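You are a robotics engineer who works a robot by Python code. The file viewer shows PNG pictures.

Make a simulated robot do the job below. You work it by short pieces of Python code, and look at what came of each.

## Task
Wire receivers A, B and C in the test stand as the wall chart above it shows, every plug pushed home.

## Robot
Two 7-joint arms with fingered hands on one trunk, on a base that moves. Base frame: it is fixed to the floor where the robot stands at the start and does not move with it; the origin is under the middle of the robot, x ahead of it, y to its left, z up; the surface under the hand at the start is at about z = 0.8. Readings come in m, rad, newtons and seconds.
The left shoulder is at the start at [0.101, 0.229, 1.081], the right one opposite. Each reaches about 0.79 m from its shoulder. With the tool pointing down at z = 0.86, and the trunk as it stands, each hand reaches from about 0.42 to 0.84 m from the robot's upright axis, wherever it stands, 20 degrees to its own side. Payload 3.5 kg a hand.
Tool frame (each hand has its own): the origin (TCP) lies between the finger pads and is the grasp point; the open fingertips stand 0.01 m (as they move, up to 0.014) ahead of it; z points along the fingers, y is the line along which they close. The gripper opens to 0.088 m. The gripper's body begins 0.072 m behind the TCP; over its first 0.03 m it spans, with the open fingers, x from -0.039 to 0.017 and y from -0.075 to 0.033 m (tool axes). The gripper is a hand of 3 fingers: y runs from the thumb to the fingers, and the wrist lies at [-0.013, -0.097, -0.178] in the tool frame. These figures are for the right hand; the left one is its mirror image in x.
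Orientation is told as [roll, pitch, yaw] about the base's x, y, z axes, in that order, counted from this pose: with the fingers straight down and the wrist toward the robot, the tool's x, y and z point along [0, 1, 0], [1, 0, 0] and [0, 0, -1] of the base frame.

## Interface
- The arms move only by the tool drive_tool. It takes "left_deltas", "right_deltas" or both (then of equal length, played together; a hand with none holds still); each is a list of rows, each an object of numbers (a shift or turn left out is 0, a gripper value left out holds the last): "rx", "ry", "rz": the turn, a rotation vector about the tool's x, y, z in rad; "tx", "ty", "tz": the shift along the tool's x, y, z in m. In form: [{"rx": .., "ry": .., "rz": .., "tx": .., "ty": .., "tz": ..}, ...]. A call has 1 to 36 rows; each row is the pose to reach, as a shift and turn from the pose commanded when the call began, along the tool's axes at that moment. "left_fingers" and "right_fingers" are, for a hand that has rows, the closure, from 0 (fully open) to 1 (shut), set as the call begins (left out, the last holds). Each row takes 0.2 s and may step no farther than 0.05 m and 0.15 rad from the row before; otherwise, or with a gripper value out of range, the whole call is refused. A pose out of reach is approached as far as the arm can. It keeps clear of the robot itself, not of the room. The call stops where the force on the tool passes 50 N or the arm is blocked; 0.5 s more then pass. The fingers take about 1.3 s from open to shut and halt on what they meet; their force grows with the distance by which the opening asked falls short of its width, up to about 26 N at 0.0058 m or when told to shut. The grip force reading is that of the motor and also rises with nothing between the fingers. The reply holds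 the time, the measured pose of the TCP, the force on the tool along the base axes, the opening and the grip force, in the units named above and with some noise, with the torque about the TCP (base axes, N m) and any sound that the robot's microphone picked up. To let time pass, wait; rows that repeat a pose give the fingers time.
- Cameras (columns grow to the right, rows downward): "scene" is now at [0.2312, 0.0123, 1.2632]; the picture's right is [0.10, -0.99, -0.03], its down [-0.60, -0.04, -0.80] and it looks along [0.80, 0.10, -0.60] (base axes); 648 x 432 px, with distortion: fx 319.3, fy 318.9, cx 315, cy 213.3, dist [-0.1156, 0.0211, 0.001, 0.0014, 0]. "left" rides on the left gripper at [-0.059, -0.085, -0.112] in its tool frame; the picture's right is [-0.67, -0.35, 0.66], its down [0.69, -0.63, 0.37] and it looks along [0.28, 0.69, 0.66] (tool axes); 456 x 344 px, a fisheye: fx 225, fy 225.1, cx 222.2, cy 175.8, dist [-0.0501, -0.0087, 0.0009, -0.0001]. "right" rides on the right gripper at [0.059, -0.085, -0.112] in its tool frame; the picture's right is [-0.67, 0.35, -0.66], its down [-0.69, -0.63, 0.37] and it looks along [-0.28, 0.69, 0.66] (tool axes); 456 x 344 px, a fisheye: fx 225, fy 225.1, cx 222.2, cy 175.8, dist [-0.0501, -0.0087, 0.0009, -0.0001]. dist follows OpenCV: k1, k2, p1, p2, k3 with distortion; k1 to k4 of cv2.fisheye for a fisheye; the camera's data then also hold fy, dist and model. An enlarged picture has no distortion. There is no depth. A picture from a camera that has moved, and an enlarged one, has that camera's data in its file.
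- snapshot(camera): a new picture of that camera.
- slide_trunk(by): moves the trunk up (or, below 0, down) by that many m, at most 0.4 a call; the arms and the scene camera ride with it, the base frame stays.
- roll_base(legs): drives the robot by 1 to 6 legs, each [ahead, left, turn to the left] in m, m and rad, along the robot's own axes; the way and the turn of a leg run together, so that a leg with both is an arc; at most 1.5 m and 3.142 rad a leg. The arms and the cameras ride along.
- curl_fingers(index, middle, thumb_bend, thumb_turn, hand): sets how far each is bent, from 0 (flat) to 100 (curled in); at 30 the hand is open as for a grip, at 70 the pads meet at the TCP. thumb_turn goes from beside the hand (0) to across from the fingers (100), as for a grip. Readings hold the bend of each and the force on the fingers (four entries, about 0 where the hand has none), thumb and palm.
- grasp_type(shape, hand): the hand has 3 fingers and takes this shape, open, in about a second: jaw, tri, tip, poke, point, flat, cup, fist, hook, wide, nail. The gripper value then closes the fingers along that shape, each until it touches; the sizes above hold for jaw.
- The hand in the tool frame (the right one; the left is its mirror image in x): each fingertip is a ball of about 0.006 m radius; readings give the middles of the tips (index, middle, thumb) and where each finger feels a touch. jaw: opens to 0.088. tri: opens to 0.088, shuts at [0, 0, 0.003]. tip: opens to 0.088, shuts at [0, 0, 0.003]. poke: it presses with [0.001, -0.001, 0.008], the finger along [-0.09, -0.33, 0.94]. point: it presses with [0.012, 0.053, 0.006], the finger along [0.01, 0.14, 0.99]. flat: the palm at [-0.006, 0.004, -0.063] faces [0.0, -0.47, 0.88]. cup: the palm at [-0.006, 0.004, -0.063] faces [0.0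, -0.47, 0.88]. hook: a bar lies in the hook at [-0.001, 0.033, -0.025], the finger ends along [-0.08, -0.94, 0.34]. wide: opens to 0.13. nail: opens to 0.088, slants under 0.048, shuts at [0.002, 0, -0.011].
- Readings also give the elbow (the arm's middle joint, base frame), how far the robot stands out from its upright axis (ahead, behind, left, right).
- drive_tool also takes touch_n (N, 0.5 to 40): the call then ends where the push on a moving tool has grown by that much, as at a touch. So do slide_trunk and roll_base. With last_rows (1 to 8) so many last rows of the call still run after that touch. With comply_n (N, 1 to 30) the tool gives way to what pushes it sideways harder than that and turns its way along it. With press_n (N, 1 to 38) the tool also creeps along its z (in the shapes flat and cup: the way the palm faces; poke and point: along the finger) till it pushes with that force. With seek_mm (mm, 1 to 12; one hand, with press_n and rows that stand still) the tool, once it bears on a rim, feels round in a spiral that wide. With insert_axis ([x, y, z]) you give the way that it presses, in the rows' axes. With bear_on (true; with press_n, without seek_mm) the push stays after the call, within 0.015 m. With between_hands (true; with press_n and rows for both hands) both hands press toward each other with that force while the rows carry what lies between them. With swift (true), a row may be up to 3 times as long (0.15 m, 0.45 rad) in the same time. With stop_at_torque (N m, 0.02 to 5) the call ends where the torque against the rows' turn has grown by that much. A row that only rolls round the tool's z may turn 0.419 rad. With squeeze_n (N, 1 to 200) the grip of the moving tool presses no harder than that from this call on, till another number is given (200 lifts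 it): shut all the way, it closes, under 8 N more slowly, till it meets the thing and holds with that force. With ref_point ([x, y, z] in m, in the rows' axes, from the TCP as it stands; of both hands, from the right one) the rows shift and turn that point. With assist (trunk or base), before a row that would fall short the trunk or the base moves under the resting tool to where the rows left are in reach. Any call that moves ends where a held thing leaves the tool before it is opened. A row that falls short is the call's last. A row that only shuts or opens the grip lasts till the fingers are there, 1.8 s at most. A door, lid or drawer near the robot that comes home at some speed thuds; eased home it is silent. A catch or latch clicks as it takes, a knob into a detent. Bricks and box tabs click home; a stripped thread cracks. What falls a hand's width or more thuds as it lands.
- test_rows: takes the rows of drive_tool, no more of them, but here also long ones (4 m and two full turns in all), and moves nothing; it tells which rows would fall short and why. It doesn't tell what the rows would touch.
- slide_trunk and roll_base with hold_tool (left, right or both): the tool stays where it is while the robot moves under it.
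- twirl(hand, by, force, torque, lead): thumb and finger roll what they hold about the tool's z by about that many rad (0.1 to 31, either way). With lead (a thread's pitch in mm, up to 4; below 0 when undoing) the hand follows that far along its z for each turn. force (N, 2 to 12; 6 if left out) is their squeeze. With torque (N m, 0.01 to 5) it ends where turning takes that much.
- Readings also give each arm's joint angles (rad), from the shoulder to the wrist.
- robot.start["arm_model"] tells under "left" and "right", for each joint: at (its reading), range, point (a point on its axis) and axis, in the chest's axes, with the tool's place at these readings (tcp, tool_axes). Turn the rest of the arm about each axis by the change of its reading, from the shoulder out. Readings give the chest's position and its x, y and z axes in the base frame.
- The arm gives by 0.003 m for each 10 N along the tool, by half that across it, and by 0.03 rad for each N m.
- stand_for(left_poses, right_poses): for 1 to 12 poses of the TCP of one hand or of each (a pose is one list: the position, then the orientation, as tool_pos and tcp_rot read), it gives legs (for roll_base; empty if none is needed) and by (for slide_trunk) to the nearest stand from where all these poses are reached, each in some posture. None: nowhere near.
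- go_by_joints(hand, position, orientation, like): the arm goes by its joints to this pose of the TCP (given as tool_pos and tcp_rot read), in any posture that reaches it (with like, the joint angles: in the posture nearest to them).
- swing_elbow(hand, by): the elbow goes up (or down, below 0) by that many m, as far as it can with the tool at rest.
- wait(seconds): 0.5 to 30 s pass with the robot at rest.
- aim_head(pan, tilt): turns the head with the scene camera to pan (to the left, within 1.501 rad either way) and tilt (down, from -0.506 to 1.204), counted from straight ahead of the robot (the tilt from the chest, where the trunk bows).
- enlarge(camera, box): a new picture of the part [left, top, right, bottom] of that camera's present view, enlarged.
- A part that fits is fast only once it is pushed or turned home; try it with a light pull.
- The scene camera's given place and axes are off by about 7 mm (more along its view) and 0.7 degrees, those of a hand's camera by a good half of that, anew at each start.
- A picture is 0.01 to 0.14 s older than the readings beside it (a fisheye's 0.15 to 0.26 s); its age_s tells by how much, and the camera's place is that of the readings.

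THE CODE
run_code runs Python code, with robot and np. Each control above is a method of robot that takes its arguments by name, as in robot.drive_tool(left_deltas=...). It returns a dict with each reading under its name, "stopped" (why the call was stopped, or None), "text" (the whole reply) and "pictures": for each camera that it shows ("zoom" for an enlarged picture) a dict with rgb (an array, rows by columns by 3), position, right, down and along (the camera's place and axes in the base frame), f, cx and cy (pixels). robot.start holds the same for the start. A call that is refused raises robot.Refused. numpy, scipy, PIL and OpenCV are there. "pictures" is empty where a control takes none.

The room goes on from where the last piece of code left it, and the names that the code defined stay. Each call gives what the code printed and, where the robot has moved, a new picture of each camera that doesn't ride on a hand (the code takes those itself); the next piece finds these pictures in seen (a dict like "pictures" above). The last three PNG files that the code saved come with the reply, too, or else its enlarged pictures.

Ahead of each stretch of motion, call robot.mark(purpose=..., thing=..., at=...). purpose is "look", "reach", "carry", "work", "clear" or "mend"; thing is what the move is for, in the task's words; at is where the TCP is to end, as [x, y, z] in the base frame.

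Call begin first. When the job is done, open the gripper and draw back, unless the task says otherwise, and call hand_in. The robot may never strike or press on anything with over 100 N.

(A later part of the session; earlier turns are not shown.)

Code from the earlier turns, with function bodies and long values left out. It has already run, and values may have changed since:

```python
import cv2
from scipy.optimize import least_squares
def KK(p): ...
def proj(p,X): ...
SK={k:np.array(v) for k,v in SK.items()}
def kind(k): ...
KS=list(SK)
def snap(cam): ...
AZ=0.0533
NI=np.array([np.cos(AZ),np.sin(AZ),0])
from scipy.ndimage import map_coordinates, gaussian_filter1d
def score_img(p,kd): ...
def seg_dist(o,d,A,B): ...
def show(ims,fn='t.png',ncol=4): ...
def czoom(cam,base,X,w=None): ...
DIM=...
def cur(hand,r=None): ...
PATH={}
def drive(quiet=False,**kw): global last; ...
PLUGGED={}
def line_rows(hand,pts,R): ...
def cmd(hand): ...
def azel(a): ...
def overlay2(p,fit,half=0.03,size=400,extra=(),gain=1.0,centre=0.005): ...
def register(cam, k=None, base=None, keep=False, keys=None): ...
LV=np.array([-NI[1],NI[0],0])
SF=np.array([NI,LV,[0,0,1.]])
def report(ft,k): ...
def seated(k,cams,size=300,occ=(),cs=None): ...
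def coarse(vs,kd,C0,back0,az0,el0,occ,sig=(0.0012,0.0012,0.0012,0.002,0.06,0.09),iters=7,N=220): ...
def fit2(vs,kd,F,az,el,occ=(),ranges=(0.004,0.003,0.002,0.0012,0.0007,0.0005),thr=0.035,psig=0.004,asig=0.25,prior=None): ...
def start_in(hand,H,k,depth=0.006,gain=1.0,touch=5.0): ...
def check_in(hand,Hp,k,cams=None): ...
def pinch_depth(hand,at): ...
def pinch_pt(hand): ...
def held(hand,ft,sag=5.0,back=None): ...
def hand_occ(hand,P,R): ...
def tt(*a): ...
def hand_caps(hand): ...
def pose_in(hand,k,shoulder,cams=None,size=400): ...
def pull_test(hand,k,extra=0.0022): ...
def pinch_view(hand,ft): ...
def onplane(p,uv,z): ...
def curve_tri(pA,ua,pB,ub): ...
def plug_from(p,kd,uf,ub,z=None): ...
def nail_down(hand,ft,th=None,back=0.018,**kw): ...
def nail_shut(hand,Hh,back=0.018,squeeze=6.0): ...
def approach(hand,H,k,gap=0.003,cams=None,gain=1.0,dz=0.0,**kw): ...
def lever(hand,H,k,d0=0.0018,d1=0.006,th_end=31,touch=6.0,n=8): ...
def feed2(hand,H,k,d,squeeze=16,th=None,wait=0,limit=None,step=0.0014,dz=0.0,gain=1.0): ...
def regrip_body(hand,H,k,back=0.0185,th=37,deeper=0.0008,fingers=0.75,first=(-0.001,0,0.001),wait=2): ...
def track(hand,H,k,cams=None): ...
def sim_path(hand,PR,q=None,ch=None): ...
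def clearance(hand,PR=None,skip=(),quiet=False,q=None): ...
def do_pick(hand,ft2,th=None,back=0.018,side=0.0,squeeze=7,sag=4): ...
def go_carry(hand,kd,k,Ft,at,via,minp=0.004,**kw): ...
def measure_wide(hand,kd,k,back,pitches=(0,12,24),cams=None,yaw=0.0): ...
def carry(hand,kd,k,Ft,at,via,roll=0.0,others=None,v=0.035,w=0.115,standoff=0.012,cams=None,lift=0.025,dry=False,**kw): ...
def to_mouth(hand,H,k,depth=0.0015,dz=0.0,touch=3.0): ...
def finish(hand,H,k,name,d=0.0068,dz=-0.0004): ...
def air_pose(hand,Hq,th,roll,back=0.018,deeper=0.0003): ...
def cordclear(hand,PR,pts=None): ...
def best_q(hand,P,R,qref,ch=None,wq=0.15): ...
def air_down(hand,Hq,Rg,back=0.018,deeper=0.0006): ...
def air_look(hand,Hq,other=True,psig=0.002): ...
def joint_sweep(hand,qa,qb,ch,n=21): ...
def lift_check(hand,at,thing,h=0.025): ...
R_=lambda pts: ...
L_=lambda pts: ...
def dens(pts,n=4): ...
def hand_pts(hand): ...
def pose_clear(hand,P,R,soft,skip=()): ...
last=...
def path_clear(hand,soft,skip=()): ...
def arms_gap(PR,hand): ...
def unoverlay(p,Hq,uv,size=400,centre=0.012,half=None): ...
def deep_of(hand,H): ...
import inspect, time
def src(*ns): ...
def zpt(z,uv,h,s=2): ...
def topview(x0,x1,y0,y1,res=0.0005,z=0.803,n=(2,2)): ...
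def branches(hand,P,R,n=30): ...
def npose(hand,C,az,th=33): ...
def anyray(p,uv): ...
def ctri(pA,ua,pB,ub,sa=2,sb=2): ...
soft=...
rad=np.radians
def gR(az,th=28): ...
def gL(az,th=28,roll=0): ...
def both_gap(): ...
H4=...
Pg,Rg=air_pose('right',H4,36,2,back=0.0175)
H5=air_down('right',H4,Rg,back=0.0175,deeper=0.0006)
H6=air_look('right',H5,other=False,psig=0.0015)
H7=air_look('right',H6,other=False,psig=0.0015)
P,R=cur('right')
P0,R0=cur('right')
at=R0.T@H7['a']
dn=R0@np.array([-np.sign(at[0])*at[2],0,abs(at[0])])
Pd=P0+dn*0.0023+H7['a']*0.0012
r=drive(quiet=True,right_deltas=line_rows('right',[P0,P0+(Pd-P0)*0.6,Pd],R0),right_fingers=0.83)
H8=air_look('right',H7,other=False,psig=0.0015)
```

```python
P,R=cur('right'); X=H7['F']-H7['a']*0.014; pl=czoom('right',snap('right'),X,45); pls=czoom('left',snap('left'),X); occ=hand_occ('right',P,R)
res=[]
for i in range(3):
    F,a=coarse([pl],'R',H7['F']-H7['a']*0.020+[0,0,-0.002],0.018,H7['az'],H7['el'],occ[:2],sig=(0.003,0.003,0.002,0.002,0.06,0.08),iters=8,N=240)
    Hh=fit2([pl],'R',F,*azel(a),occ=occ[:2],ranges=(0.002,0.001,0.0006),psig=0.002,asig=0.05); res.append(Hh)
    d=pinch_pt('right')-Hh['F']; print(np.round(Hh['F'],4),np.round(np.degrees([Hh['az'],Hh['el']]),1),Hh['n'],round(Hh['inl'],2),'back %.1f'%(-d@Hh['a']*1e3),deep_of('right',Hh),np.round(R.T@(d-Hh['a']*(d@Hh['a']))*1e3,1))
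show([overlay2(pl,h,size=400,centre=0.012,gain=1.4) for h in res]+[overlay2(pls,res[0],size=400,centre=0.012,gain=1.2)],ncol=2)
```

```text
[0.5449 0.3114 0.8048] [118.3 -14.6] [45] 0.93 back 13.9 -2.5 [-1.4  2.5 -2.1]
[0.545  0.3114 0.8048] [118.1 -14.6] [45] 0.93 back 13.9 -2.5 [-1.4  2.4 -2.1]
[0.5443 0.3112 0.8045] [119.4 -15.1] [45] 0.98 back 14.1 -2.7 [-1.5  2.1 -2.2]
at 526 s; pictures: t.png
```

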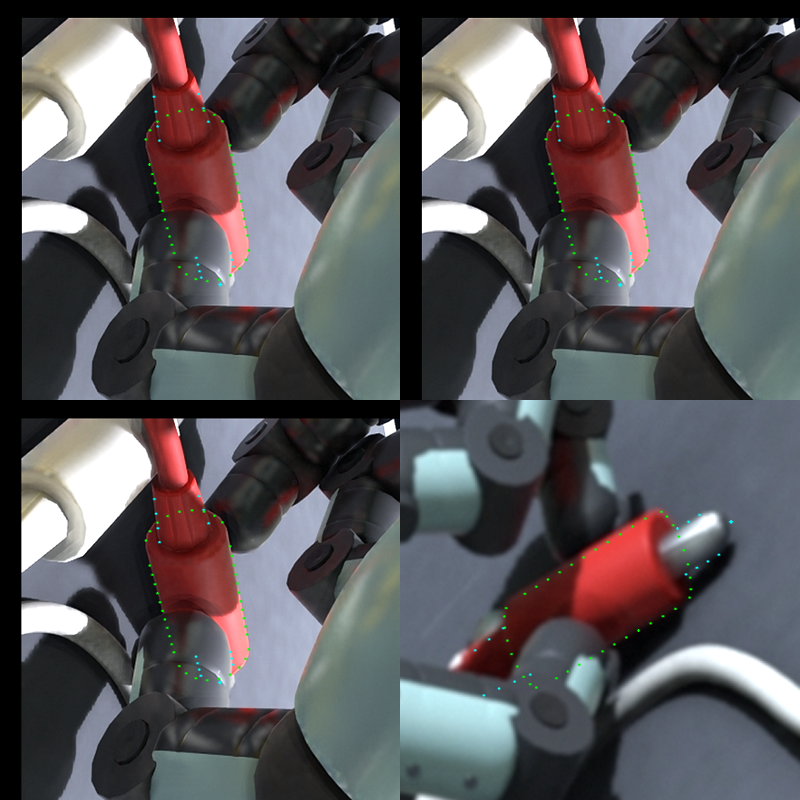

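```python
Hh=res[2]; P0,R0=cur('right'); at=R0.T@Hh['a']; dn=R0@np.array([-np.sign(at[0])*at[2],0,abs(at[0])]); Pd=P0+dn*0.0036-Hh['a']*0.0032
r=drive(quiet=True,right_deltas=line_rows('right',[P0+(Pd-P0)*0.5,Pd,Pd,Pd],R0))
print(np.round((cur('right')[0]-Pd)*1e3,1),r['right_fingertips'],r['right_finger forces'],pinch_pt('right'))
H8=air_look('right',Hh,other=False,psig=0.0015); show(H8['ims'])
```

```text
[0.6 3.5 2.2] [[0.0016, 0.0143, -0.0096], [-0.0072, -0.0032, -0.0397], [-0.0003, -0.014, -0.0104]] [0.0, 0.0, 0.0, 0.1, 0.0, 0.0] [0.5501 0.3001 0.8099]
plug moved [-1.3  3.   2.3] back 16.0 deep 0.9 lat 0.6 [118.7 -14.3] [41] 0.95
at 527 s; pictures: scene, t.png
```

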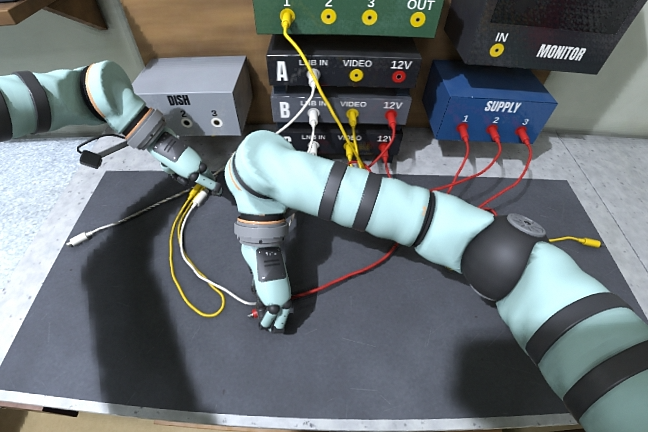

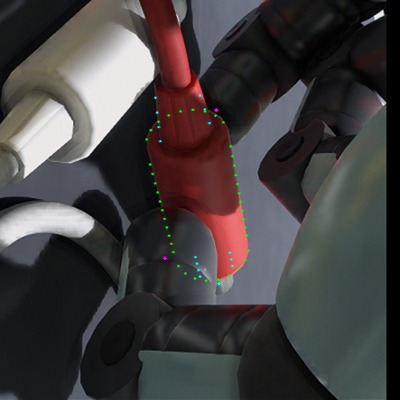

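```python
r=drive(quiet=True,right_deltas=[dict(tx=0.0)]*4,right_fingers=1.0,squeeze_n=8)
print(r['right_fingertips'],r['right_finger forces'],r.get('right_touch'),pinch_pt('right'))
H9=air_look('right',H8,other=False,psig=0.0015); show(H9['ims']); P,R=cur('right'); print(pinch_depth('right',R.T@H9['a']))
```

```text
[[0.0025, 0.0074, -0.0111], [-0.0069, -0.0033, -0.0476], [0.0001, -0.0128, -0.0122]] [5.9, 0.1, 0.0, 0.0, 5.8, 0.0] [[0.0019, 0.0033, -0.0117], None, [0.0, -0.0087, -0.0115]] [0.5535 0.299  0.8092]
plug moved [ 1.5 -0.3  1. ] back 17.3 deep 2.2 lat 0.3 [122.  -11.7] [35] 1.0
[-11.0, 7.0]
at 529 s; pictures: scene, t.png
```

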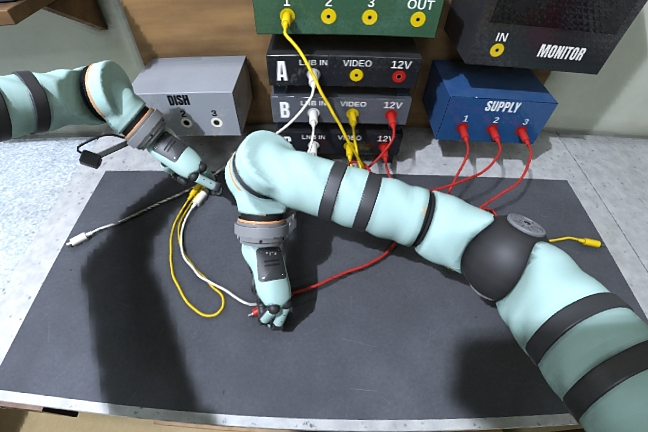

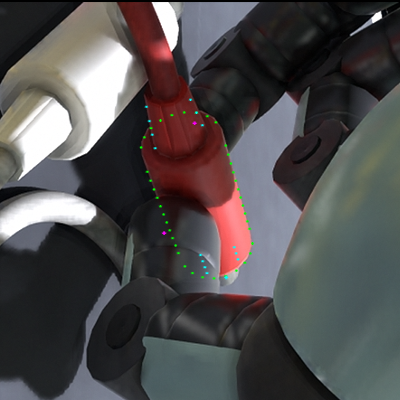

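```python
Ft,at=held('right',H9,sag=7); P0,R0=cmd('right')
via=[(P0+[0.008,-0.012,0.022],gR(112,21)),((0.575,0.22,0.875),gR(85,22)),((0.62,0.115,0.945),gR(40,24)),((0.72,0.085,0.99),gR(8,26))]
carry('right','R','AR',Ft,at,via,dry=True,lift=0,v=0.034,w=0.115); clearance('right'); print(path_clear('right',soft)); s=sim_path('right',PATH['right']); print(np.round(s[::4],2))
```

```text
pinch 17.3 mm behind the shoulder, tilt 26
{'right_deltas': 24} every row is in reach
right clear {'table': (0.016, 0, 8), 'panel': (0.031, 21, 8), 'plug': (0.065, 21, (8, 'BR'))} ik err 0.0 q end [ 1.52  0.86 -0.69  1.42  1.98 -1.48 -0.5 ]
{'panel': 29, 'mat': 12, 'plug': 58, 'S1': 26, 'R2': 28, 'W1': 66, 'R1': 127}
[[ 1.49  0.26 -1.05  1.34  2.74 -2.27 -1.38  0.    0.57  0.02  0.95]
 [ 1.41  0.59 -0.89  1.7   2.66 -2.01 -1.14  0.    0.57 -0.09  0.97]
 [ 1.3   0.89 -0.7   1.94  2.55 -1.77 -0.93  0.    0.54 -0.18  0.98]
 [ 1.23  1.12 -0.55  2.05  2.41 -1.56 -0.7   0.    0.51 -0.24  1.01]
 [ 1.33  1.17 -0.57  1.94  2.17 -1.46 -0.4   0.    0.51 -0.24  1.04]
 [ 1.51  0.88 -0.69  1.47  1.98 -1.48 -0.46  0.    0.56 -0.16  1.03]]
at 529 s; pictures: scene
```

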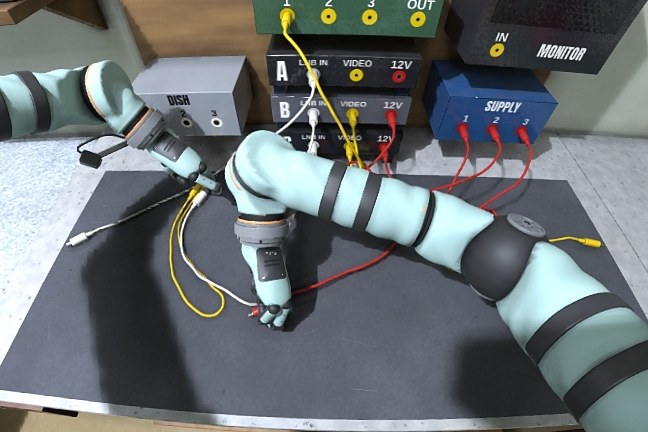

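```python
H=go_carry('right','R','AR',Ft,at,via,lift=0,v=0.034,w=0.115); print(deep_of('right',H))
```

```text
{'right_deltas': 24} every row is in reach
right clear {'table': (0.016, 0, 8), 'panel': (0.031, 21, 8), 'plug': (0.065, 21, (8, 'BR'))} ik err 0.0 q end [ 1.52  0.86 -0.69  1.42  1.98 -1.48 -0.5 ]
t=534.2 stopped=None
 L P[0.7355, 0.4349, 0.8405] rot[0.215, 0.002, -1.916] F[0.7, -0.6, -0.9] w=0.0508 g=0.0 q[1.88, 1.16, -1.86, 1.4, -0.82, 1.2, 0.95] el[0.49, 0.63, 1.12]
 R P[0.826, 0.1265, 0.9797] rot[-0.457, 0.001, 1.622] F[-0.9, 0.0, 0.5] w=0.0060 g=8.3 q[1.52, 0.86, -0.69, 1.42, 1.98, -1.48, -0.49] el[0.57, -0.15, 1.03]
 left_mean force: [-0.25, 0.17, 0.36] | right_mean force: [0.28, 0.17, 0.0] | right_touch: [[0.0012, 0.0032, -0.0117], -, [0.0012, -0.0079, -0.013]] | right joints allow a turn about the tool's z of: [3.316, -3.665]
[[0.0031, 0.0069, -0.0111], [-0.0067, -0.0023, -0.0493], [0.0006, -0.0121, -0.0113]] [6.9, 0.0, 0.0, 0.0, 6.7, 0.0]
shoulder [-23.2    1.62  -0.02] tip [-13.75   2.11  -0.85] yaw,pitch [ 3. -5.] [35, 39] 0.95 sd [0.18 0.05 0.05] [0.2 0.2]
  back 13.9 depth angles [-22.0, -15.0]
2.6
at 534 s; pictures: scene, t.png
```

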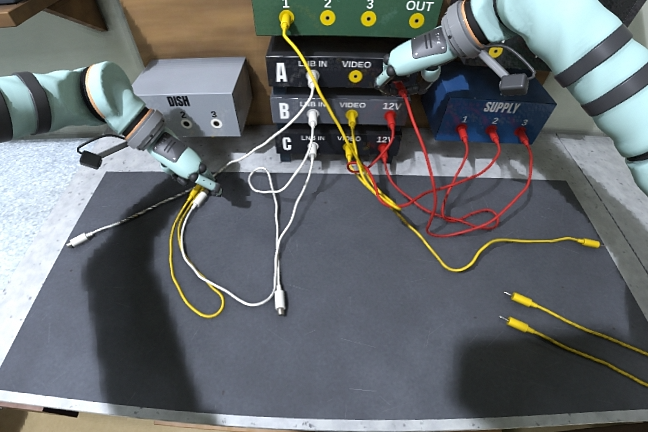

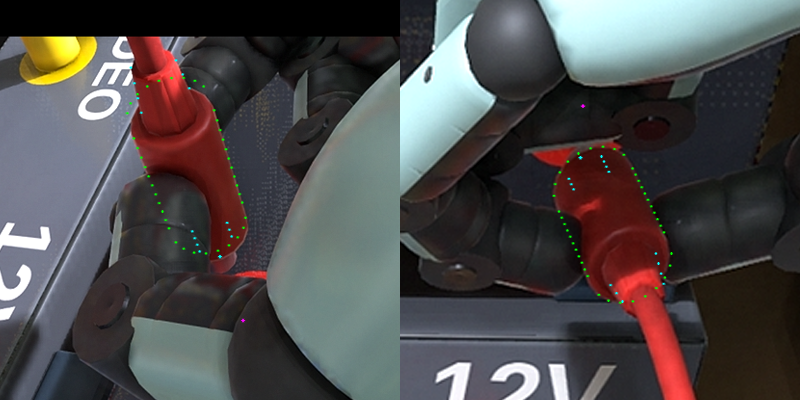

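```python
H=approach('right',H,'AR',gap=0.003,gain=0.8); show(H['ims']); print(deep_of('right',H))
```

```text
approach err [-0.9  1.2 -0.1] None [ 1.5   0.86 -0.68  1.45  1.87 -1.41 -0.49] [6.9, 0.1, 0.0, 0.0, 6.9, 0.0]
shoulder [-12.84   0.69  -0.78] tip [-3.34  0.82 -1.08] yaw,pitch [ 0.8 -1.8] [34, 39] 0.92 sd [0.22 0.05 0.06] [0.2 0.2]
  back 14.5 depth angles [-1.0, -6.0]
2.0
at 535 s; pictures: scene, t.png
```

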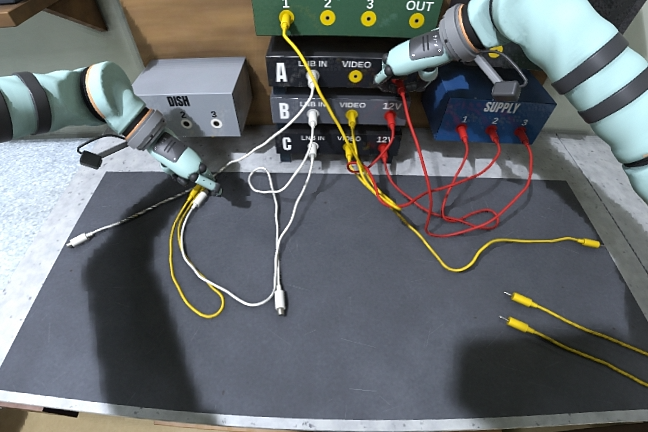

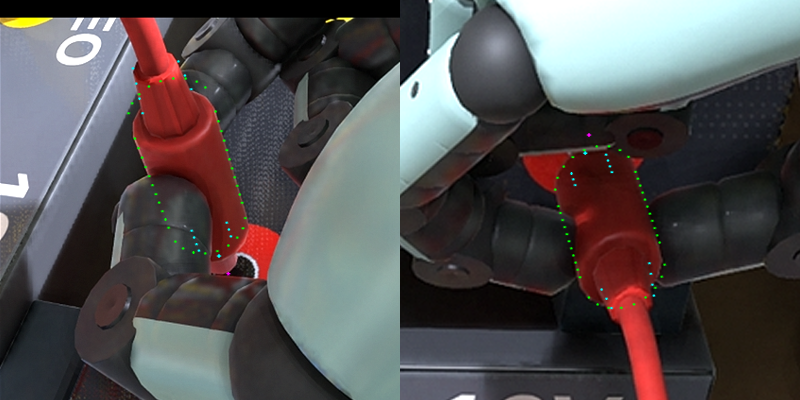

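```python
Hp=start_in('right',H,'AR',depth=0.0045); H=check_in('right',Hp,'AR'); show(H['ims']); print(deep_of('right',H),(H['F']-pinch_pt('right'))@H['a'],pinch_depth('right',cur('right')[1].T@H['a']))
```

```text
start_in moved [ 5.1 -2.8  0.5] wanted [ 7.8 -0.5  0.4] TOUCH F [-2.3  1.  -0.2] [8.2, 0.0, 0.0, 0.1, 7.1, 0.0] None
shoulder [-6.73 -0.46  0.57] tip [2.75 0.13 0.41] yaw,pitch [ 3.6 -1. ] [35, 34] 0.88 sd [0.16 0.08 0.07] [0.2 0.2]
2.4 0.015598194361284002 [-8.0, -1.0]
at 538 s; pictures: scene, t.png
```

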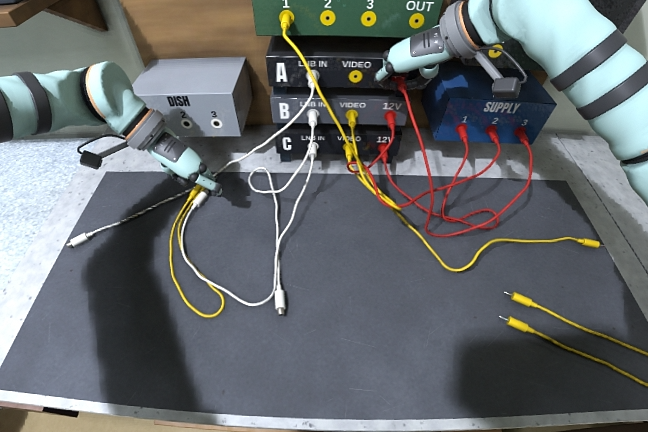

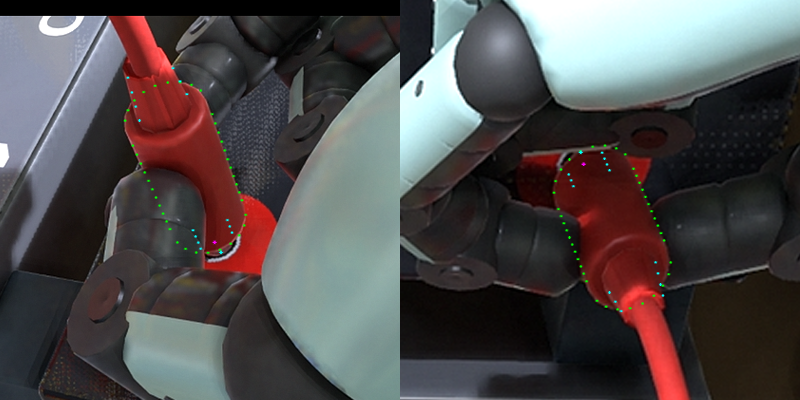

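```python
H=feed2('right',H,'AR',0.005,squeeze=17,wait=1,dz=0.0003); show(H['ims']); print(deep_of('right',H))
```

```text
feed: lat [ 1.4 -0.8] moved [1.9 2.6 0.3] None F [-8.   0.1 -1.1] [15.6, 0.0, 0.0, 0.0, 15.8, 0.0]  None
shoulder [-7.39  0.29  1.76] tip [2.09 0.01 1.18] yaw,pitch [-1.7 -3.5] [36, 36] 0.89 sd [0.2  0.07 0.08] [0.2 0.2]
  pinch 12.8 behind shoulder; depth angles [-31.0, -21.0]
3.9
at 539 s; pictures: scene, t.png
```

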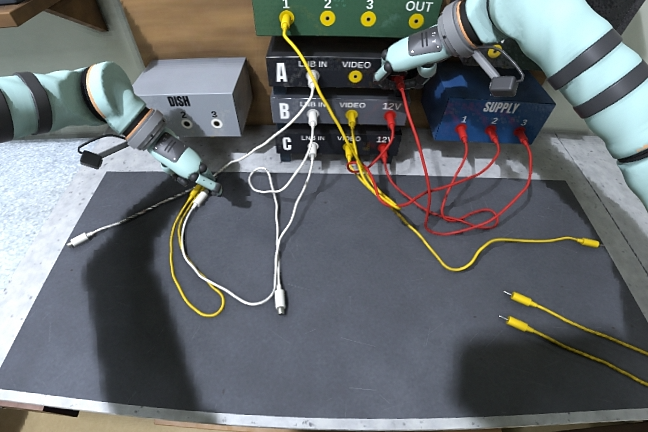

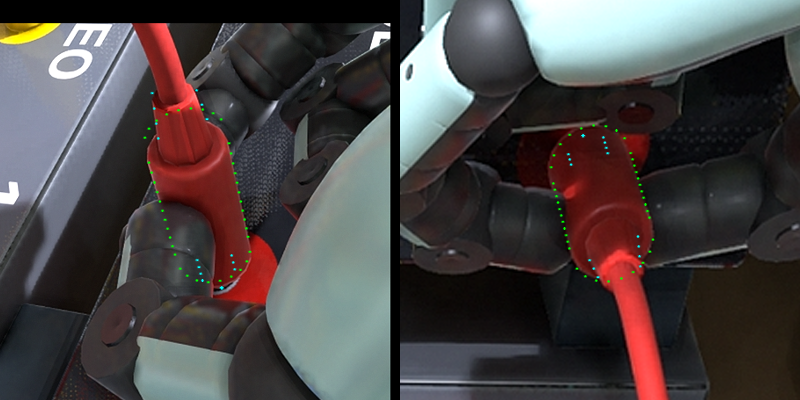

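```python
cr=register('right','AR'); cs_=register('scene','AR'); print(cr.info,cs_.info)
pr=cr(SK['AR']-NI*0.008,26); ps=cs_(SK['AR']-NI*0.012,36)
def gam(p,g=0.6): return np.ascontiguousarray((255*(p['rgb']/255.)**g).astype(np.uint8))
def circ(im,p,C,r,col):
    for t in np.linspace(0,2*np.pi,40,endpoint=False):
        u=proj(p,np.array([C+r*(LV*np.cos(t)+np.array([0,0,1.])*np.sin(t))]))[0]; cv2.circle(im,(int(round(u[0])),int(round(u[1]))),1,col,-1)
from PIL import Image
ims=[]
for p in (pr,ps):
    im=gam(p); circ(im,p,SK['AR'],0.0095,(0,255,255)); circ(im,p,SK['AR'],0.003,(0,255,255)); circ(im,p,SK['AR']-NI*0.0074,0.0059,(0,255,0)); circ(im,p,SK['AR']-NI*(0.0074+0.0254),0.0059,(0,255,0)); ims.append(cv2.resize(im,None,fx=1.6,fy=1.6,interpolation=cv2.INTER_CUBIC))
Image.fromarray(ims[0]).save('a.png'); Image.fromarray(ims[1]).save('b.png'); print(last['right_fingertips'],last['right_touch'],SF@(pinch_pt('right')-SK['AR'])*1e3)
```

```text
right[S2] d=[-0.6  0.4 -0.3] res=0.1 scene[AV SO S3 S2] d=[-0.   0.2  0.2] res=0.1
[[0.0046, 0.006, -0.0112], [-0.0067, -0.0023, -0.0493], [0.002, -0.0104, -0.0124]] [[0.003, 0.004, -0.0116], None, [0.0016, -0.0083, -0.0131]] [-20.3607   0.3136  -1.3411]
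at 539 s; pictures: a.png, b.png
```

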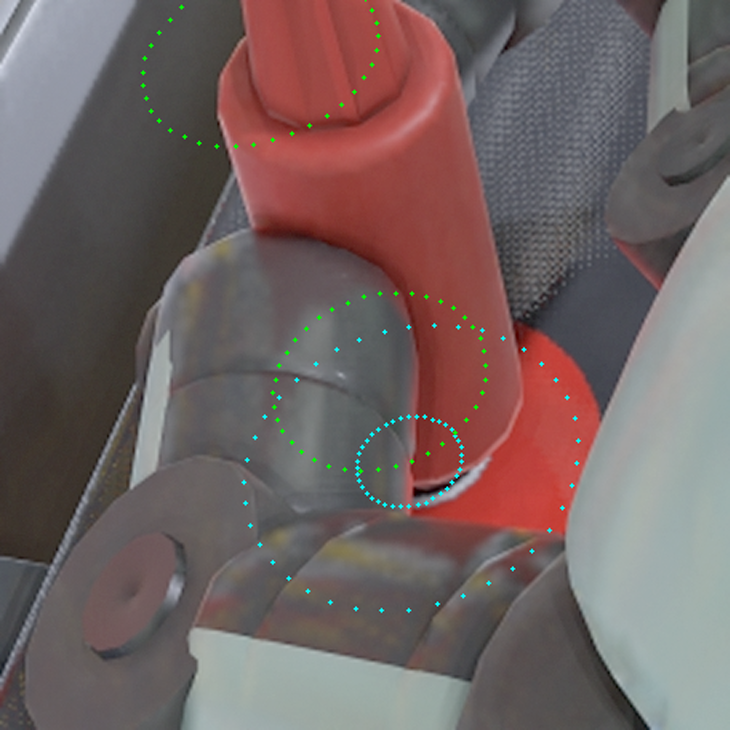

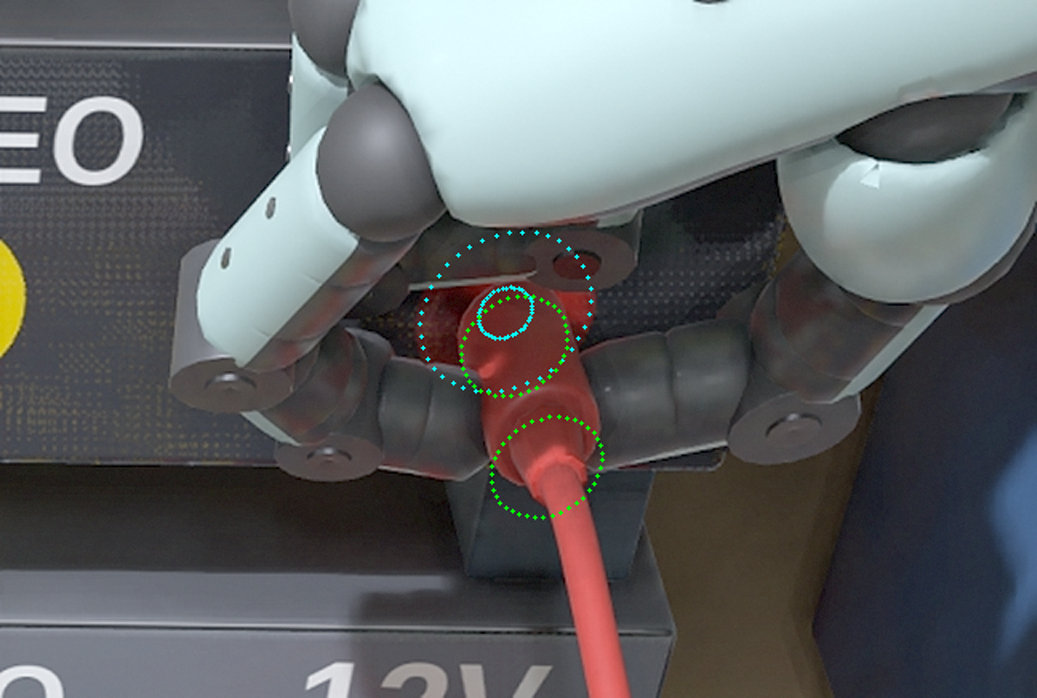

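```python
def ring_shift(p,k,pts,r=0.0095):
    # image shift that puts the socket's ring through these edge points
    T=np.linspace(0,2*np.pi,720); U=proj(p,np.array([SK[k]+r*(LV*np.cos(t)+np.array([0,0,1.])*np.sin(t)) for t in T])); return U
im=pr['rgb'].astype(float); red=(im[...,0]>1.6*im[...,1])&(im[...,0]>120)
print(pr['rgb'].shape)
edge=np.array([(522,321),(550,337),(575,363),(593,395),(599,420)])/1.6; hole=np.array([(415,497),(440,492),(462,480),(480,464)])/1.6
Uo=ring_shift(pr,'AR',None); Ui=ring_shift(pr,'AR',None,0.0034)
f=lambda s:np.r_[[np.linalg.norm(Uo+s-e,axis=1).min() for e in edge],[0.5*np.linalg.norm(Ui+s-e,axis=1).min() for e in hole]]
so=least_squares(f,np.array([12.,-3.]),diff_step=0.05); print(so.x,np.round(so.fun,1))
pr2=dict(pr,cx=pr['cx']+so.x[0],cy=pr['cy']+so.x[1])
pr45=cr(SK['AR']-NI*0.018,45); sc=pr45['f']/pr['f']; pr45=dict(pr45,cx=pr45['cx']+so.x[0]*sc,cy=pr45['cy']+so.x[1]*sc)
ps54=cs_(SK['AR']-NI*0.018); P,R=cur('right'); occ=hand_occ('right',P,R)
for s0 in (-0.007,-0.004):
    Hh=fit2([pr45,ps54],'R',SK['AR']+NI*s0+[0,0,0.0005],AZ,-0.04,occ=occ,ranges=(0.002,0.0012,0.0008,0.0005)); report(Hh,'AR'); print((Hh['F']-pinch_pt('right'))@Hh['a'],deep_of('right',Hh))
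show([overlay2(p,Hh,size=500,centre=0.012,gain=1.5) for p in (pr45,ps54)])
```

```text
(456, 456, 3)
[ 13.0115 -10.3238] [0.3 0.2 0.7 0.4 0.9 0.4 0.4 0.9 0.3]
shoulder [-4.31 -0.43  0.15] tip [ 5.15 -0.71 -0.58] yaw,pitch [-1.7 -4.4] [32, 31] 0.84 sd [0.14 0.07 0.07] [0.2 0.2]
0.015900118143425644 2.7
shoulder [-4.24 -0.46  0.09] tip [ 5.22 -0.76 -0.66] yaw,pitch [-1.8 -4.5] [32, 31] 0.87 sd [0.13 0.07 0.07] [0.2 0.2]
0.01597205988416614 2.7
at 539 s; pictures: t.png
```

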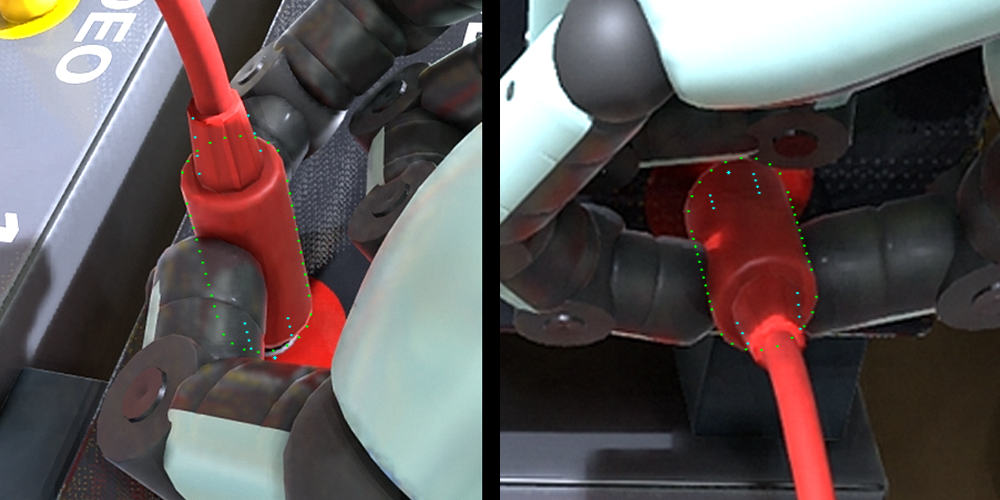

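```python
H=dict(Hh,kd='R')
H=feed2('right',H,'AR',0.0068,squeeze=20,wait=0,limit=13,dz=0.0,gain=0.0); show(H['ims']); print(deep_of('right',H),last['right_fingertips'])
```

```text
feed: lat [-0.  -1.4] moved [ 6.4 -0.7 -1.6] None F [-13.8  -0.5  -3.1] [19.6, 0.1, 0.0, 0.0, 19.7, 0.0] SNAP snap
shoulder [-1.32  1.22  0.98] tip [8.16 1.07 0.38] yaw,pitch [-0.9 -3.6] [37, 44] 0.9 sd [0.19 0.07 0.08] [0.2 0.2]
  pinch 12.3 behind shoulder; depth angles [-32.0, -12.0]
4.7 [[0.0026, 0.0051, -0.0114], [-0.0067, -0.0023, -0.0493], [0.0029, -0.0109, -0.013]]
at 541 s; pictures: scene, t.png
```

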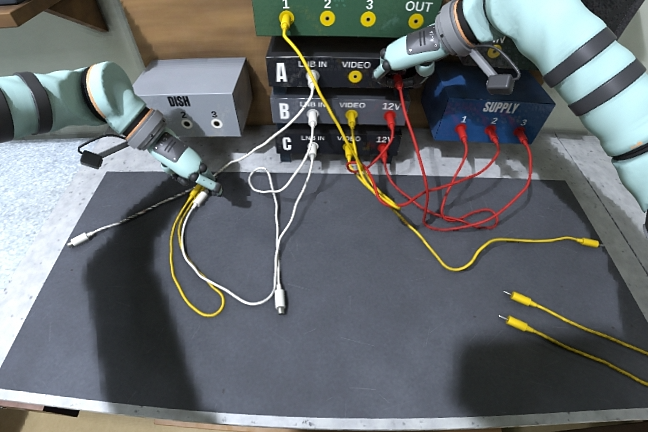

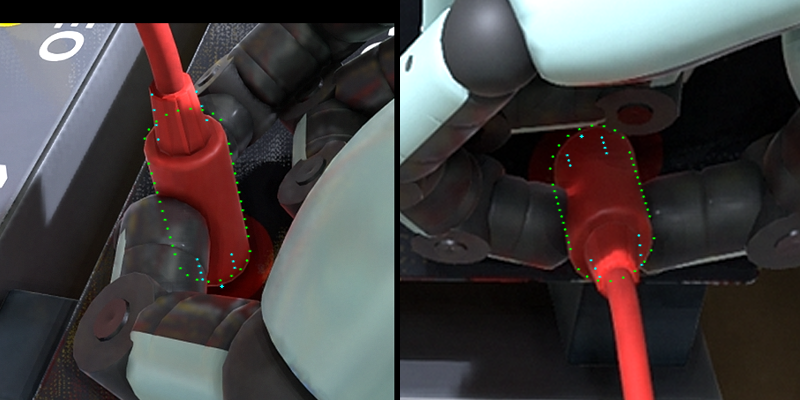

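```python
pull_test('right','AR',extra=0.0018); PLUGGED['AR']='R1b'
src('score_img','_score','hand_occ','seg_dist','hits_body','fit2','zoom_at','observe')
```

```text
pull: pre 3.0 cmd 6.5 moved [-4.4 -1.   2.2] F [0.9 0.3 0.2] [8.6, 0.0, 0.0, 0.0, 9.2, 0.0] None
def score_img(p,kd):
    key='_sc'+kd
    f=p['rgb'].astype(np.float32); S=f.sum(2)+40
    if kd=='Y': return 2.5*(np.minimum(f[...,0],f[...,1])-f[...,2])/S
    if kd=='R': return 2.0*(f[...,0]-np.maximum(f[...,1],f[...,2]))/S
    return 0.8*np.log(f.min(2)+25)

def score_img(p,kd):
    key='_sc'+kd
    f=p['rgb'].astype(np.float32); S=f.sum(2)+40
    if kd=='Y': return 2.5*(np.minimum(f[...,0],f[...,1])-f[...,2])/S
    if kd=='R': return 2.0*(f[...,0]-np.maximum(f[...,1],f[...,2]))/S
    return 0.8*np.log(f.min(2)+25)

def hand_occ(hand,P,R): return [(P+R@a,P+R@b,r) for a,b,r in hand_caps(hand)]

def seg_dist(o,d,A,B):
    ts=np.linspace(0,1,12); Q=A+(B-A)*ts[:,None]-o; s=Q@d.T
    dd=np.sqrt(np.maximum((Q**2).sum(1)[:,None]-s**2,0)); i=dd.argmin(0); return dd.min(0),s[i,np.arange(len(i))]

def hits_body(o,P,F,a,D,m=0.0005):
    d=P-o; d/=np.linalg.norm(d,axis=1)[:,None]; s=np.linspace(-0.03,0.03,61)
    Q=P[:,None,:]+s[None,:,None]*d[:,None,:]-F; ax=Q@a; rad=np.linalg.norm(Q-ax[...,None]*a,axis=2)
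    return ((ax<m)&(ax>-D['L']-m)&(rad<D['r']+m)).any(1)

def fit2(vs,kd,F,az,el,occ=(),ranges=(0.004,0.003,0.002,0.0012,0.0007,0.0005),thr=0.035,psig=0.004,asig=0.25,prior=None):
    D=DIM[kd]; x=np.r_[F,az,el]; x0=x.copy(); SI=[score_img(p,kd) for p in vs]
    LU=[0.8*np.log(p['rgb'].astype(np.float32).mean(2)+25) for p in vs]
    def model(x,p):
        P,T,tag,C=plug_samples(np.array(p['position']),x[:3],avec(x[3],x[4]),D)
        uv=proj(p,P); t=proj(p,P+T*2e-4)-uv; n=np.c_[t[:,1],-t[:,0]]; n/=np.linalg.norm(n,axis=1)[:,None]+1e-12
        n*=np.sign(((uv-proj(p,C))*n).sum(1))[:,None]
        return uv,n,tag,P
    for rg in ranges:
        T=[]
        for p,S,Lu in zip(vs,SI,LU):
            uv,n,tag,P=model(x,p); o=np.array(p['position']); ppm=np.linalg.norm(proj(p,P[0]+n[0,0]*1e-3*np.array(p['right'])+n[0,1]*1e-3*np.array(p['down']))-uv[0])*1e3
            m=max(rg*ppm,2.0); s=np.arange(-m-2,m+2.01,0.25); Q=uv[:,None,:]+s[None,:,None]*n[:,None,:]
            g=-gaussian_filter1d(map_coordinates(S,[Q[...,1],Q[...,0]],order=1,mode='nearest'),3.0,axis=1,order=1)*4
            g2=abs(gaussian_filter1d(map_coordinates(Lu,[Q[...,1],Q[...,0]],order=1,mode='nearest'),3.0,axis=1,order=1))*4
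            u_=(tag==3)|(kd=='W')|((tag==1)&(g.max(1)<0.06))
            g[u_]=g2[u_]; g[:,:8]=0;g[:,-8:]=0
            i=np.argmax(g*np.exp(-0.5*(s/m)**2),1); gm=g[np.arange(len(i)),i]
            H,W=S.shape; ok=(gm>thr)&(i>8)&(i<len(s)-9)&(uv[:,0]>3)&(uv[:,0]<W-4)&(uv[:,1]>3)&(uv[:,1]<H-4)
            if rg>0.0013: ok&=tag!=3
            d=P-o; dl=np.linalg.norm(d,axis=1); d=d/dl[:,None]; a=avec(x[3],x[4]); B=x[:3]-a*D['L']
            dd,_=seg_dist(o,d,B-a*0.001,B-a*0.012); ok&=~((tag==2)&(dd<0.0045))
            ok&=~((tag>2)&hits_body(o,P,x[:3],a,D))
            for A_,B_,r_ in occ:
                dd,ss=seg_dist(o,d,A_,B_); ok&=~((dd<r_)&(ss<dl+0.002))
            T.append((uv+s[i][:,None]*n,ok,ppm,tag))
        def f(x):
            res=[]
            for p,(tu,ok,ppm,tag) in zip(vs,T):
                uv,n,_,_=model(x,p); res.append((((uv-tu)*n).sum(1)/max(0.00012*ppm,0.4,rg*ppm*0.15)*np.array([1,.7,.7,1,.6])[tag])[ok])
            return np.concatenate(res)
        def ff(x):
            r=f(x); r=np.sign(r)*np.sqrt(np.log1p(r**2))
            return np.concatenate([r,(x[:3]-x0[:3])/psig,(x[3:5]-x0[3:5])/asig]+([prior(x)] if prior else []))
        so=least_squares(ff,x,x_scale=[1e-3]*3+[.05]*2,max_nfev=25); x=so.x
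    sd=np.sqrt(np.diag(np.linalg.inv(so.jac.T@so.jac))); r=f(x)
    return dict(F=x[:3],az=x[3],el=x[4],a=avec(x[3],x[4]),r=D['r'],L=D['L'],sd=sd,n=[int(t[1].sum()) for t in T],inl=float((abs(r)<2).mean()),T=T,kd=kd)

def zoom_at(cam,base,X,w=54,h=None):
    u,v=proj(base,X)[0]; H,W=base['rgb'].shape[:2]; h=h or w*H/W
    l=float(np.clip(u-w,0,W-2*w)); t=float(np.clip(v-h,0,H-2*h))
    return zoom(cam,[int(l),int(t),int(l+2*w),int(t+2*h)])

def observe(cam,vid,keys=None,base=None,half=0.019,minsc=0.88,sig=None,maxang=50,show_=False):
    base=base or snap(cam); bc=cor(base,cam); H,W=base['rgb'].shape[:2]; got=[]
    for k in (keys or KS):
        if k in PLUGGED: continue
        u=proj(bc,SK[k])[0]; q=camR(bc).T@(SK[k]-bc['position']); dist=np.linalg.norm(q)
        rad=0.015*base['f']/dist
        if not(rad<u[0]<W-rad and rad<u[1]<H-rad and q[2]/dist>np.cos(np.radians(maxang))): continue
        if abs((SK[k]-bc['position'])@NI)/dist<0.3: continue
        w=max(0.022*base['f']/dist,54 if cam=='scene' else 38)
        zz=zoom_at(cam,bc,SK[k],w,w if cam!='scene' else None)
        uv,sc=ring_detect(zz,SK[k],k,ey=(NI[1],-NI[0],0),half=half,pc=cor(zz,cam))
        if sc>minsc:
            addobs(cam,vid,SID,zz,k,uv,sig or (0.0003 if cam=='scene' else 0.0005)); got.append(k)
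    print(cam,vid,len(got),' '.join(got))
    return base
at 543 s; pictures: scene
```

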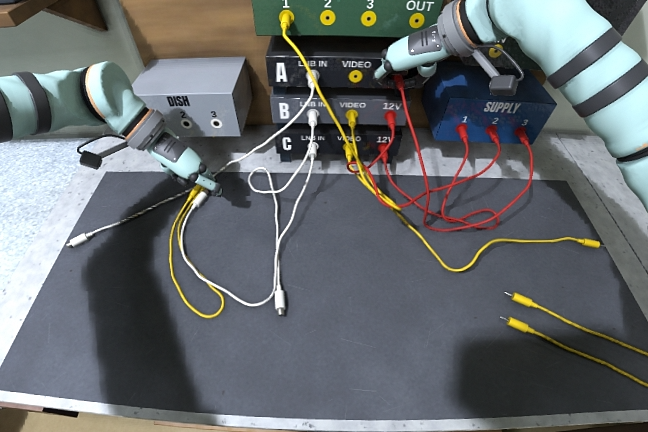

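```python
RR={'Y':0.0095,'R':0.0095,'W':0.0095}
UP=np.array([0,0,1.])
def ring_reg(cz,cam,k,keys=None,fitr=False,dbg=False,busy=True):
    b=cz(SK[k],raw=True); o=np.array(b['position']); Hh,Ww=b['rgb'].shape[:2]; occ=[]
    for h in ('left','right'): occ+=hand_occ(h,*cur(h))
    V=[]
    for q in keys or sorted(KS,key=lambda q:np.linalg.norm(SK[q]-SK[k]))[:6]:
        d=SK[q]-o; L=np.linalg.norm(d); u=proj(b,SK[q])[0]
        if d@b['along']/L<np.cos(rad(54)) or abs(d@NI)/L<0.3 or not(10<u[0]<Ww-10 and 10<u[1]<Hh-10): continue
        p=cz(SK[q],max(0.018*b['f']/L,54 if cam=='scene' else 30)); t=np.linspace(0,2*np.pi,48,endpoint=False); E=np.outer(np.cos(t),LV)+np.outer(np.sin(t),UP); X=SK[q]+RR[kind(q)]*E
        ok=np.ones(len(t),bool); dd=X-o; dl=np.linalg.norm(dd,axis=1); dd=dd/dl[:,None]
        bodies=[(SK[j]-NI*0.003,SK[j]-NI*(0.04 if j==k else 0.03),DIM[kind(j)]['r']+0.0018) for j in list(PLUGGED)+([k] if busy else [])]
        for A_,B_,r_ in occ+bodies:
            e,ss=seg_dist(o,dd,A_,B_); ok&=~((e<r_)&(ss<dl+0.002))
        if ok.sum()>=5: V.append((q,p,E,ok,score_img(p,kind(q))))
    if not V: return cz
    v=np.zeros(4)
    def model(v,q,p,E):
        pp=dict(p,position=np.array(p['position'])+v[:3]); X=SK[q]+(RR[kind(q)]+v[3])*E; uv=proj(pp,X); T=np.cross(NI,E); tt_=proj(pp,X+T*2e-4)-uv
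        n=np.c_[tt_[:,1],-tt_[:,0]]; n/=np.linalg.norm(n,axis=1)[:,None]; n*=np.sign(((uv-proj(pp,SK[q]))*n).sum(1))[:,None]; return uv,n
    for rg in (0.0025,0.0018,0.001,0.0006):
        T=[]
        for q,p,E,ok0,S in V:
            uv,n=model(v,q,p,E); ppm=p['f']/np.linalg.norm(SK[q]-o); m=max(rg*ppm,2.0); s=np.arange(-m-2,m+2.01,0.25); Q=uv[:,None,:]+s[None,:,None]*n[:,None,:]
            g=-gaussian_filter1d(map_coordinates(S,[Q[...,1],Q[...,0]],order=1,mode='nearest'),4.0,axis=1,order=1)*4; g[:,:8]=0; g[:,-8:]=0
            i=np.argmax(g*np.exp(-0.25*(s/m)**2),1); gm=g[np.arange(len(i)),i]; T.append((uv+s[i][:,None]*n,ok0&(gm>0.05)&(i>8)&(i<len(s)-9),ppm))
        def f(v):
            res=[]
            for (q,p,E,_,_),(tu,ok,ppm) in zip(V,T):
                uv,n=model(v,q,p,E); res.append((((uv-tu)*n).sum(1)/max(0.00012*ppm,0.4,rg*ppm*0.2))[ok]*(1.0 if q==k else 0.4))
            r=np.concatenate(res); return np.r_[np.sign(r)*np.sqrt(np.log1p(r**2)),v[:3]/0.0015,v[3]/(0.002 if fitr else 0.00002)]
        so=least_squares(f,v,x_scale=1e-3,max_nfev=20); v=so.x
    def cz2(X,w=None,raw=False):
        p=cz(X,w,raw); return dict(p,position=np.array(p['position'])+v[:3])
    cz2.info=cz.info+' rings %s shift %s r%+.2f'%({x[0]:int(t[1].sum()) for x,t in zip(V,T)},np.round(SF@v[:3]*1e3,1),v[3]*1e3); cz2.base=cz.base; cz2.n=cz.n
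    if dbg:
        cz2.ims=[]
        for (q,p,E,_,_),(tu,ok,_) in zip(V,T):
            im=gam(p,0.7); uv,n=model(v,q,p,E)
            for a_,o_ in zip(uv,ok): cv2.circle(im,(int(round(a_[0])),int(round(a_[1]))),2,(0,255,0) if o_ else (255,0,255),-1)
            h_,w_=im.shape[:2]; m_=min(h_,w_); cz2.ims.append(cv2.resize(im[(h_-m_)//2:(h_+m_)//2,(w_-m_)//2:(w_+m_)//2],(300,300),interpolation=cv2.INTER_AREA))
    return cz2
cs0=register('scene','AR')
for q in ('AV','D1','P3','P1'): print(q,ring_reg(cs0,'scene',q,keys=[q],fitr=True,busy=False).info)
cr0=register('right','AR'); c2=ring_reg(cr0,'right','AR',dbg=True); print(c2.info); show(c2.ims)
```

```text
AV scene[AV SO S3 S2] d=[0.1 0.2 0.2] res=0.1 rings {'AV': 48} shift [-0.  -0.  -0.1] r+0.95
D1 scene[AV SO S3 S2] d=[0.1 0.2 0.2] res=0.1 rings {'D1': 4} shift [-0.6  0.2 -0.6] r+0.21
P3 scene[AV SO S3 S2] d=[0.1 0.2 0.2] res=0.1 rings {'P3': 33} shift [-0.  -0.1  0.1] r+0.60
P1 scene[AV SO S3 S2] d=[0.1 0.2 0.2] res=0.1 rings {'P1': 33} shift [ 0. -0.  0.] r+0.56
right[S2] d=[-0.1  0.2 -0.7] res=0.1 rings {'BR': 25, 'SO': 0, 'BV': 26, 'S3': 0} shift [ 0.   0.4 -1.5] r+0.01
at 543 s; pictures: t.png
```

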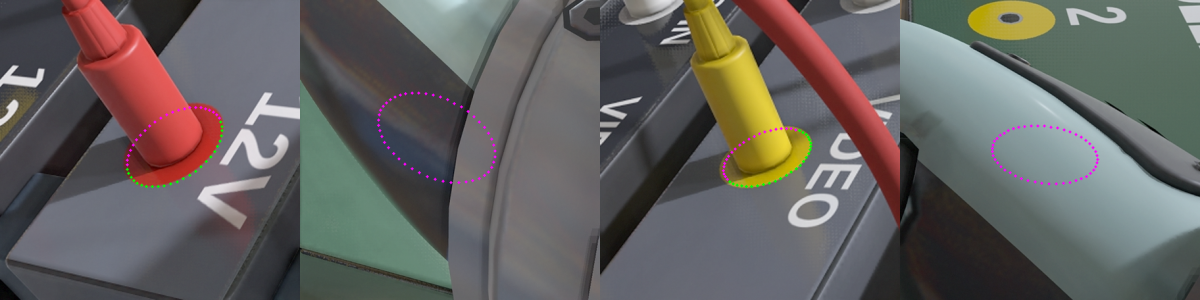

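```python
RR.update(Y=0.0104,R=0.0101)
for q in ('D2','D3','AL','BL'): print(q,ring_reg(cs0,'scene',q,keys=[q],fitr=True,busy=False).info)
register0=register
def register(cam,k=None,base=None,keep=False,keys=None):
    cz=register0(cam,k,base,keep,keys)
    return ring_reg(cz,cam,k) if (k is not None and cam!='scene') else cz
c2=register('right','AR'); print(c2.info)
H=pose_in('right','AR',-0.0005); ims=H['ims']
for q in ('BR','BV'):
    ims+=seated(q,None,cs=[register('right',q),cs0],size=400)
show(ims,ncol=3)
```

```text
D2 scene[AV SO S3 S2] d=[0.1 0.2 0.2] res=0.1 rings {'D2': 48} shift [-0.  -0.  -0.1] r+0.55
D3 scene[AV SO S3 S2] d=[0.1 0.2 0.2] res=0.1 rings {'D3': 48} shift [-0.1  0.1 -0.1] r+0.58
AL scene[AV SO S3 S2] d=[0.1 0.2 0.2] res=0.1 rings {'AL': 26} shift [-0.   0.  -0.1] r+0.61
BL scene[AV SO S3 S2] d=[0.1 0.2 0.2] res=0.1 rings {'BL': 30} shift [-0.1  0.  -0.1] r+0.60
right[S2] d=[-0.1  0.2 -0.7] res=0.1 rings {'BR': 34, 'SO': 0, 'BV': 34, 'S3': 0} shift [-0.5 -0.5 -0.3] r-0.01
shoulder [-1.3   0.69  0.35] tip [8.2  0.72 0.11] yaw,pitch [ 0.2 -1.5] [30, 40] 0.87 sd [0.21 0.06 0.07] [0.2 0.2]
  pinch 15.9 behind shoulder; depth angles [-24.0, -17.0]
BR shoulder [-0.37  0.1   0.03] tip [ 9.12 -0.06  0.19] yaw,pitch [-0.9  0.9] [46, 37] 0.9 sd [0.13 0.07 0.11] [0.2 0.4]
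BV shoulder [-0.05  0.5  -0.09] tip [13.65  0.48  0.05] yaw,pitch [-0.1  0.6] [48, 39] 0.89 sd [0.17 0.08 0.09] [0.2 0.3]
at 543 s; pictures: t.png
```

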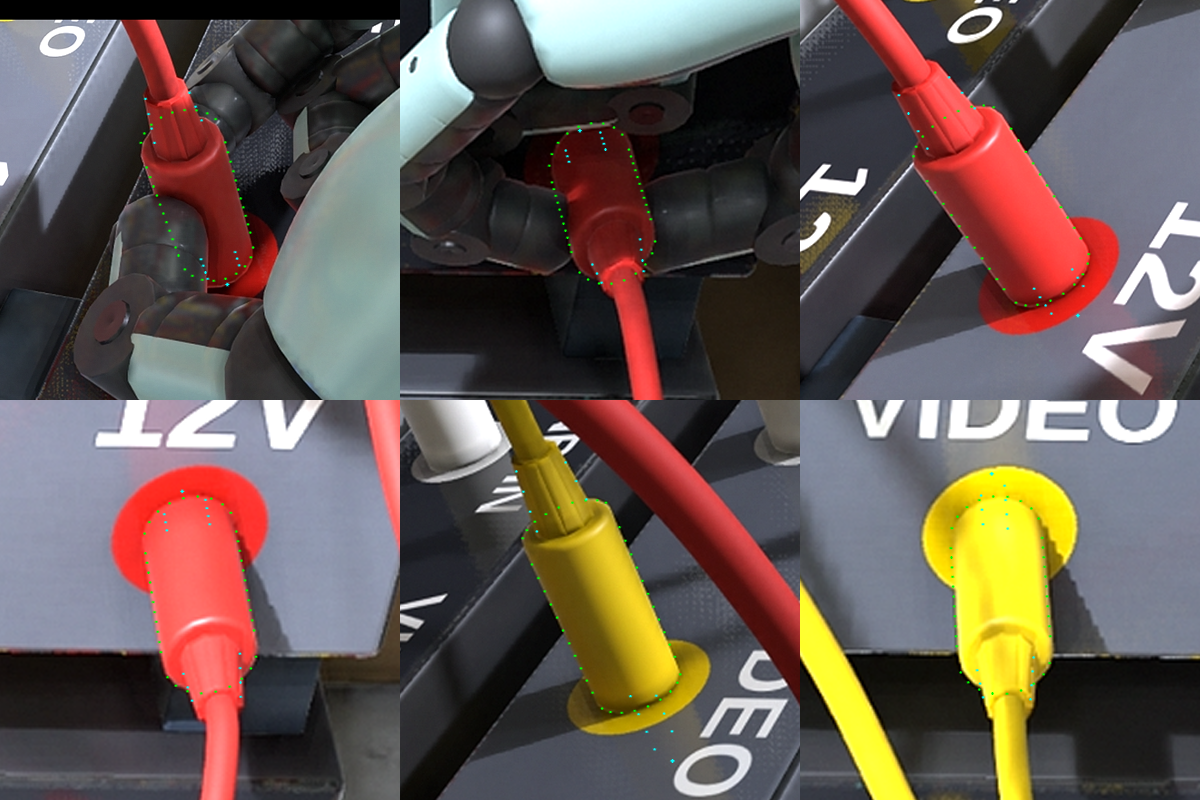

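```python
RR['W']=0.0101
s_=inspect.getsource(ring_reg).replace("for A_,B_,r_ in occ+bodies:","for A_,B_,r_ in [(a,b,r*(0.7 if q==k else 1)) for a,b,r in occ]+bodies:")
print(hand_caps('right'))
import linecache
def redefine(s_,name):
    fn_='<re_%s_%d>'%(name,len(linecache.cache)); linecache.cache[fn_]=(len(s_),None,s_.splitlines(True),fn_); exec(compile(s_,fn_,'exec'),globals())
redefine(s_,'ring_reg')
c2=ring_reg(register0('right','AR'),'right','AR',dbg=True); print(c2.info)
H=pose_in('right','AR',-0.0005); show([cv2.resize(i,(400,400)) for i in c2.ims[:1]]+H['ims'],ncol=3)
```

```text
[(array([ 0.0025, -0.0106, -0.0117]), array([ 0.0035, -0.0316, -0.0167]), 0.0075), (array([ 0.0025,  0.0073, -0.0098]), array([ 0.0035,  0.0253, -0.0168]), 0.007), (array([ 0.0035,  0.0253, -0.0168]), array([ 0.006,  0.038, -0.036]), 0.0085), (array([ 0.006,  0.038, -0.036]), array([ 0.0105,  0.0257, -0.069 ]), 0.009), (array([ 0.0035, -0.0316, -0.0167]), array([ 0.0055, -0.0336, -0.0517]), 0.0095), (array([-0.0065, -0.0017, -0.05  ]), array([-0.0085,  0.0153, -0.037 ]), 0.0075), (array([-0.0085,  0.0153, -0.037 ]), array([-0.011,  0.039, -0.036]), 0.0085), (array([-0.011,  0.039, -0.036]), array([-0.008,  0.029, -0.068]), 0.009)]
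right[S2] d=[-0.1  0.2 -0.7] res=0.1 rings {'AR': 6, 'BR': 34, 'SO': 0, 'BV': 34, 'S3': 0} shift [-0.5 -0.5 -0.3] r-0.01
shoulder [-0.63  0.73  0.33] tip [8.87 0.8  0.07] yaw,pitch [ 0.4 -1.5] [31, 38] 0.93 sd [0.19 0.05 0.07] [0.2 0.2]
  pinch 16.6 behind shoulder; depth angles [-24.0, -17.0]
at 543 s; pictures: t.png
```

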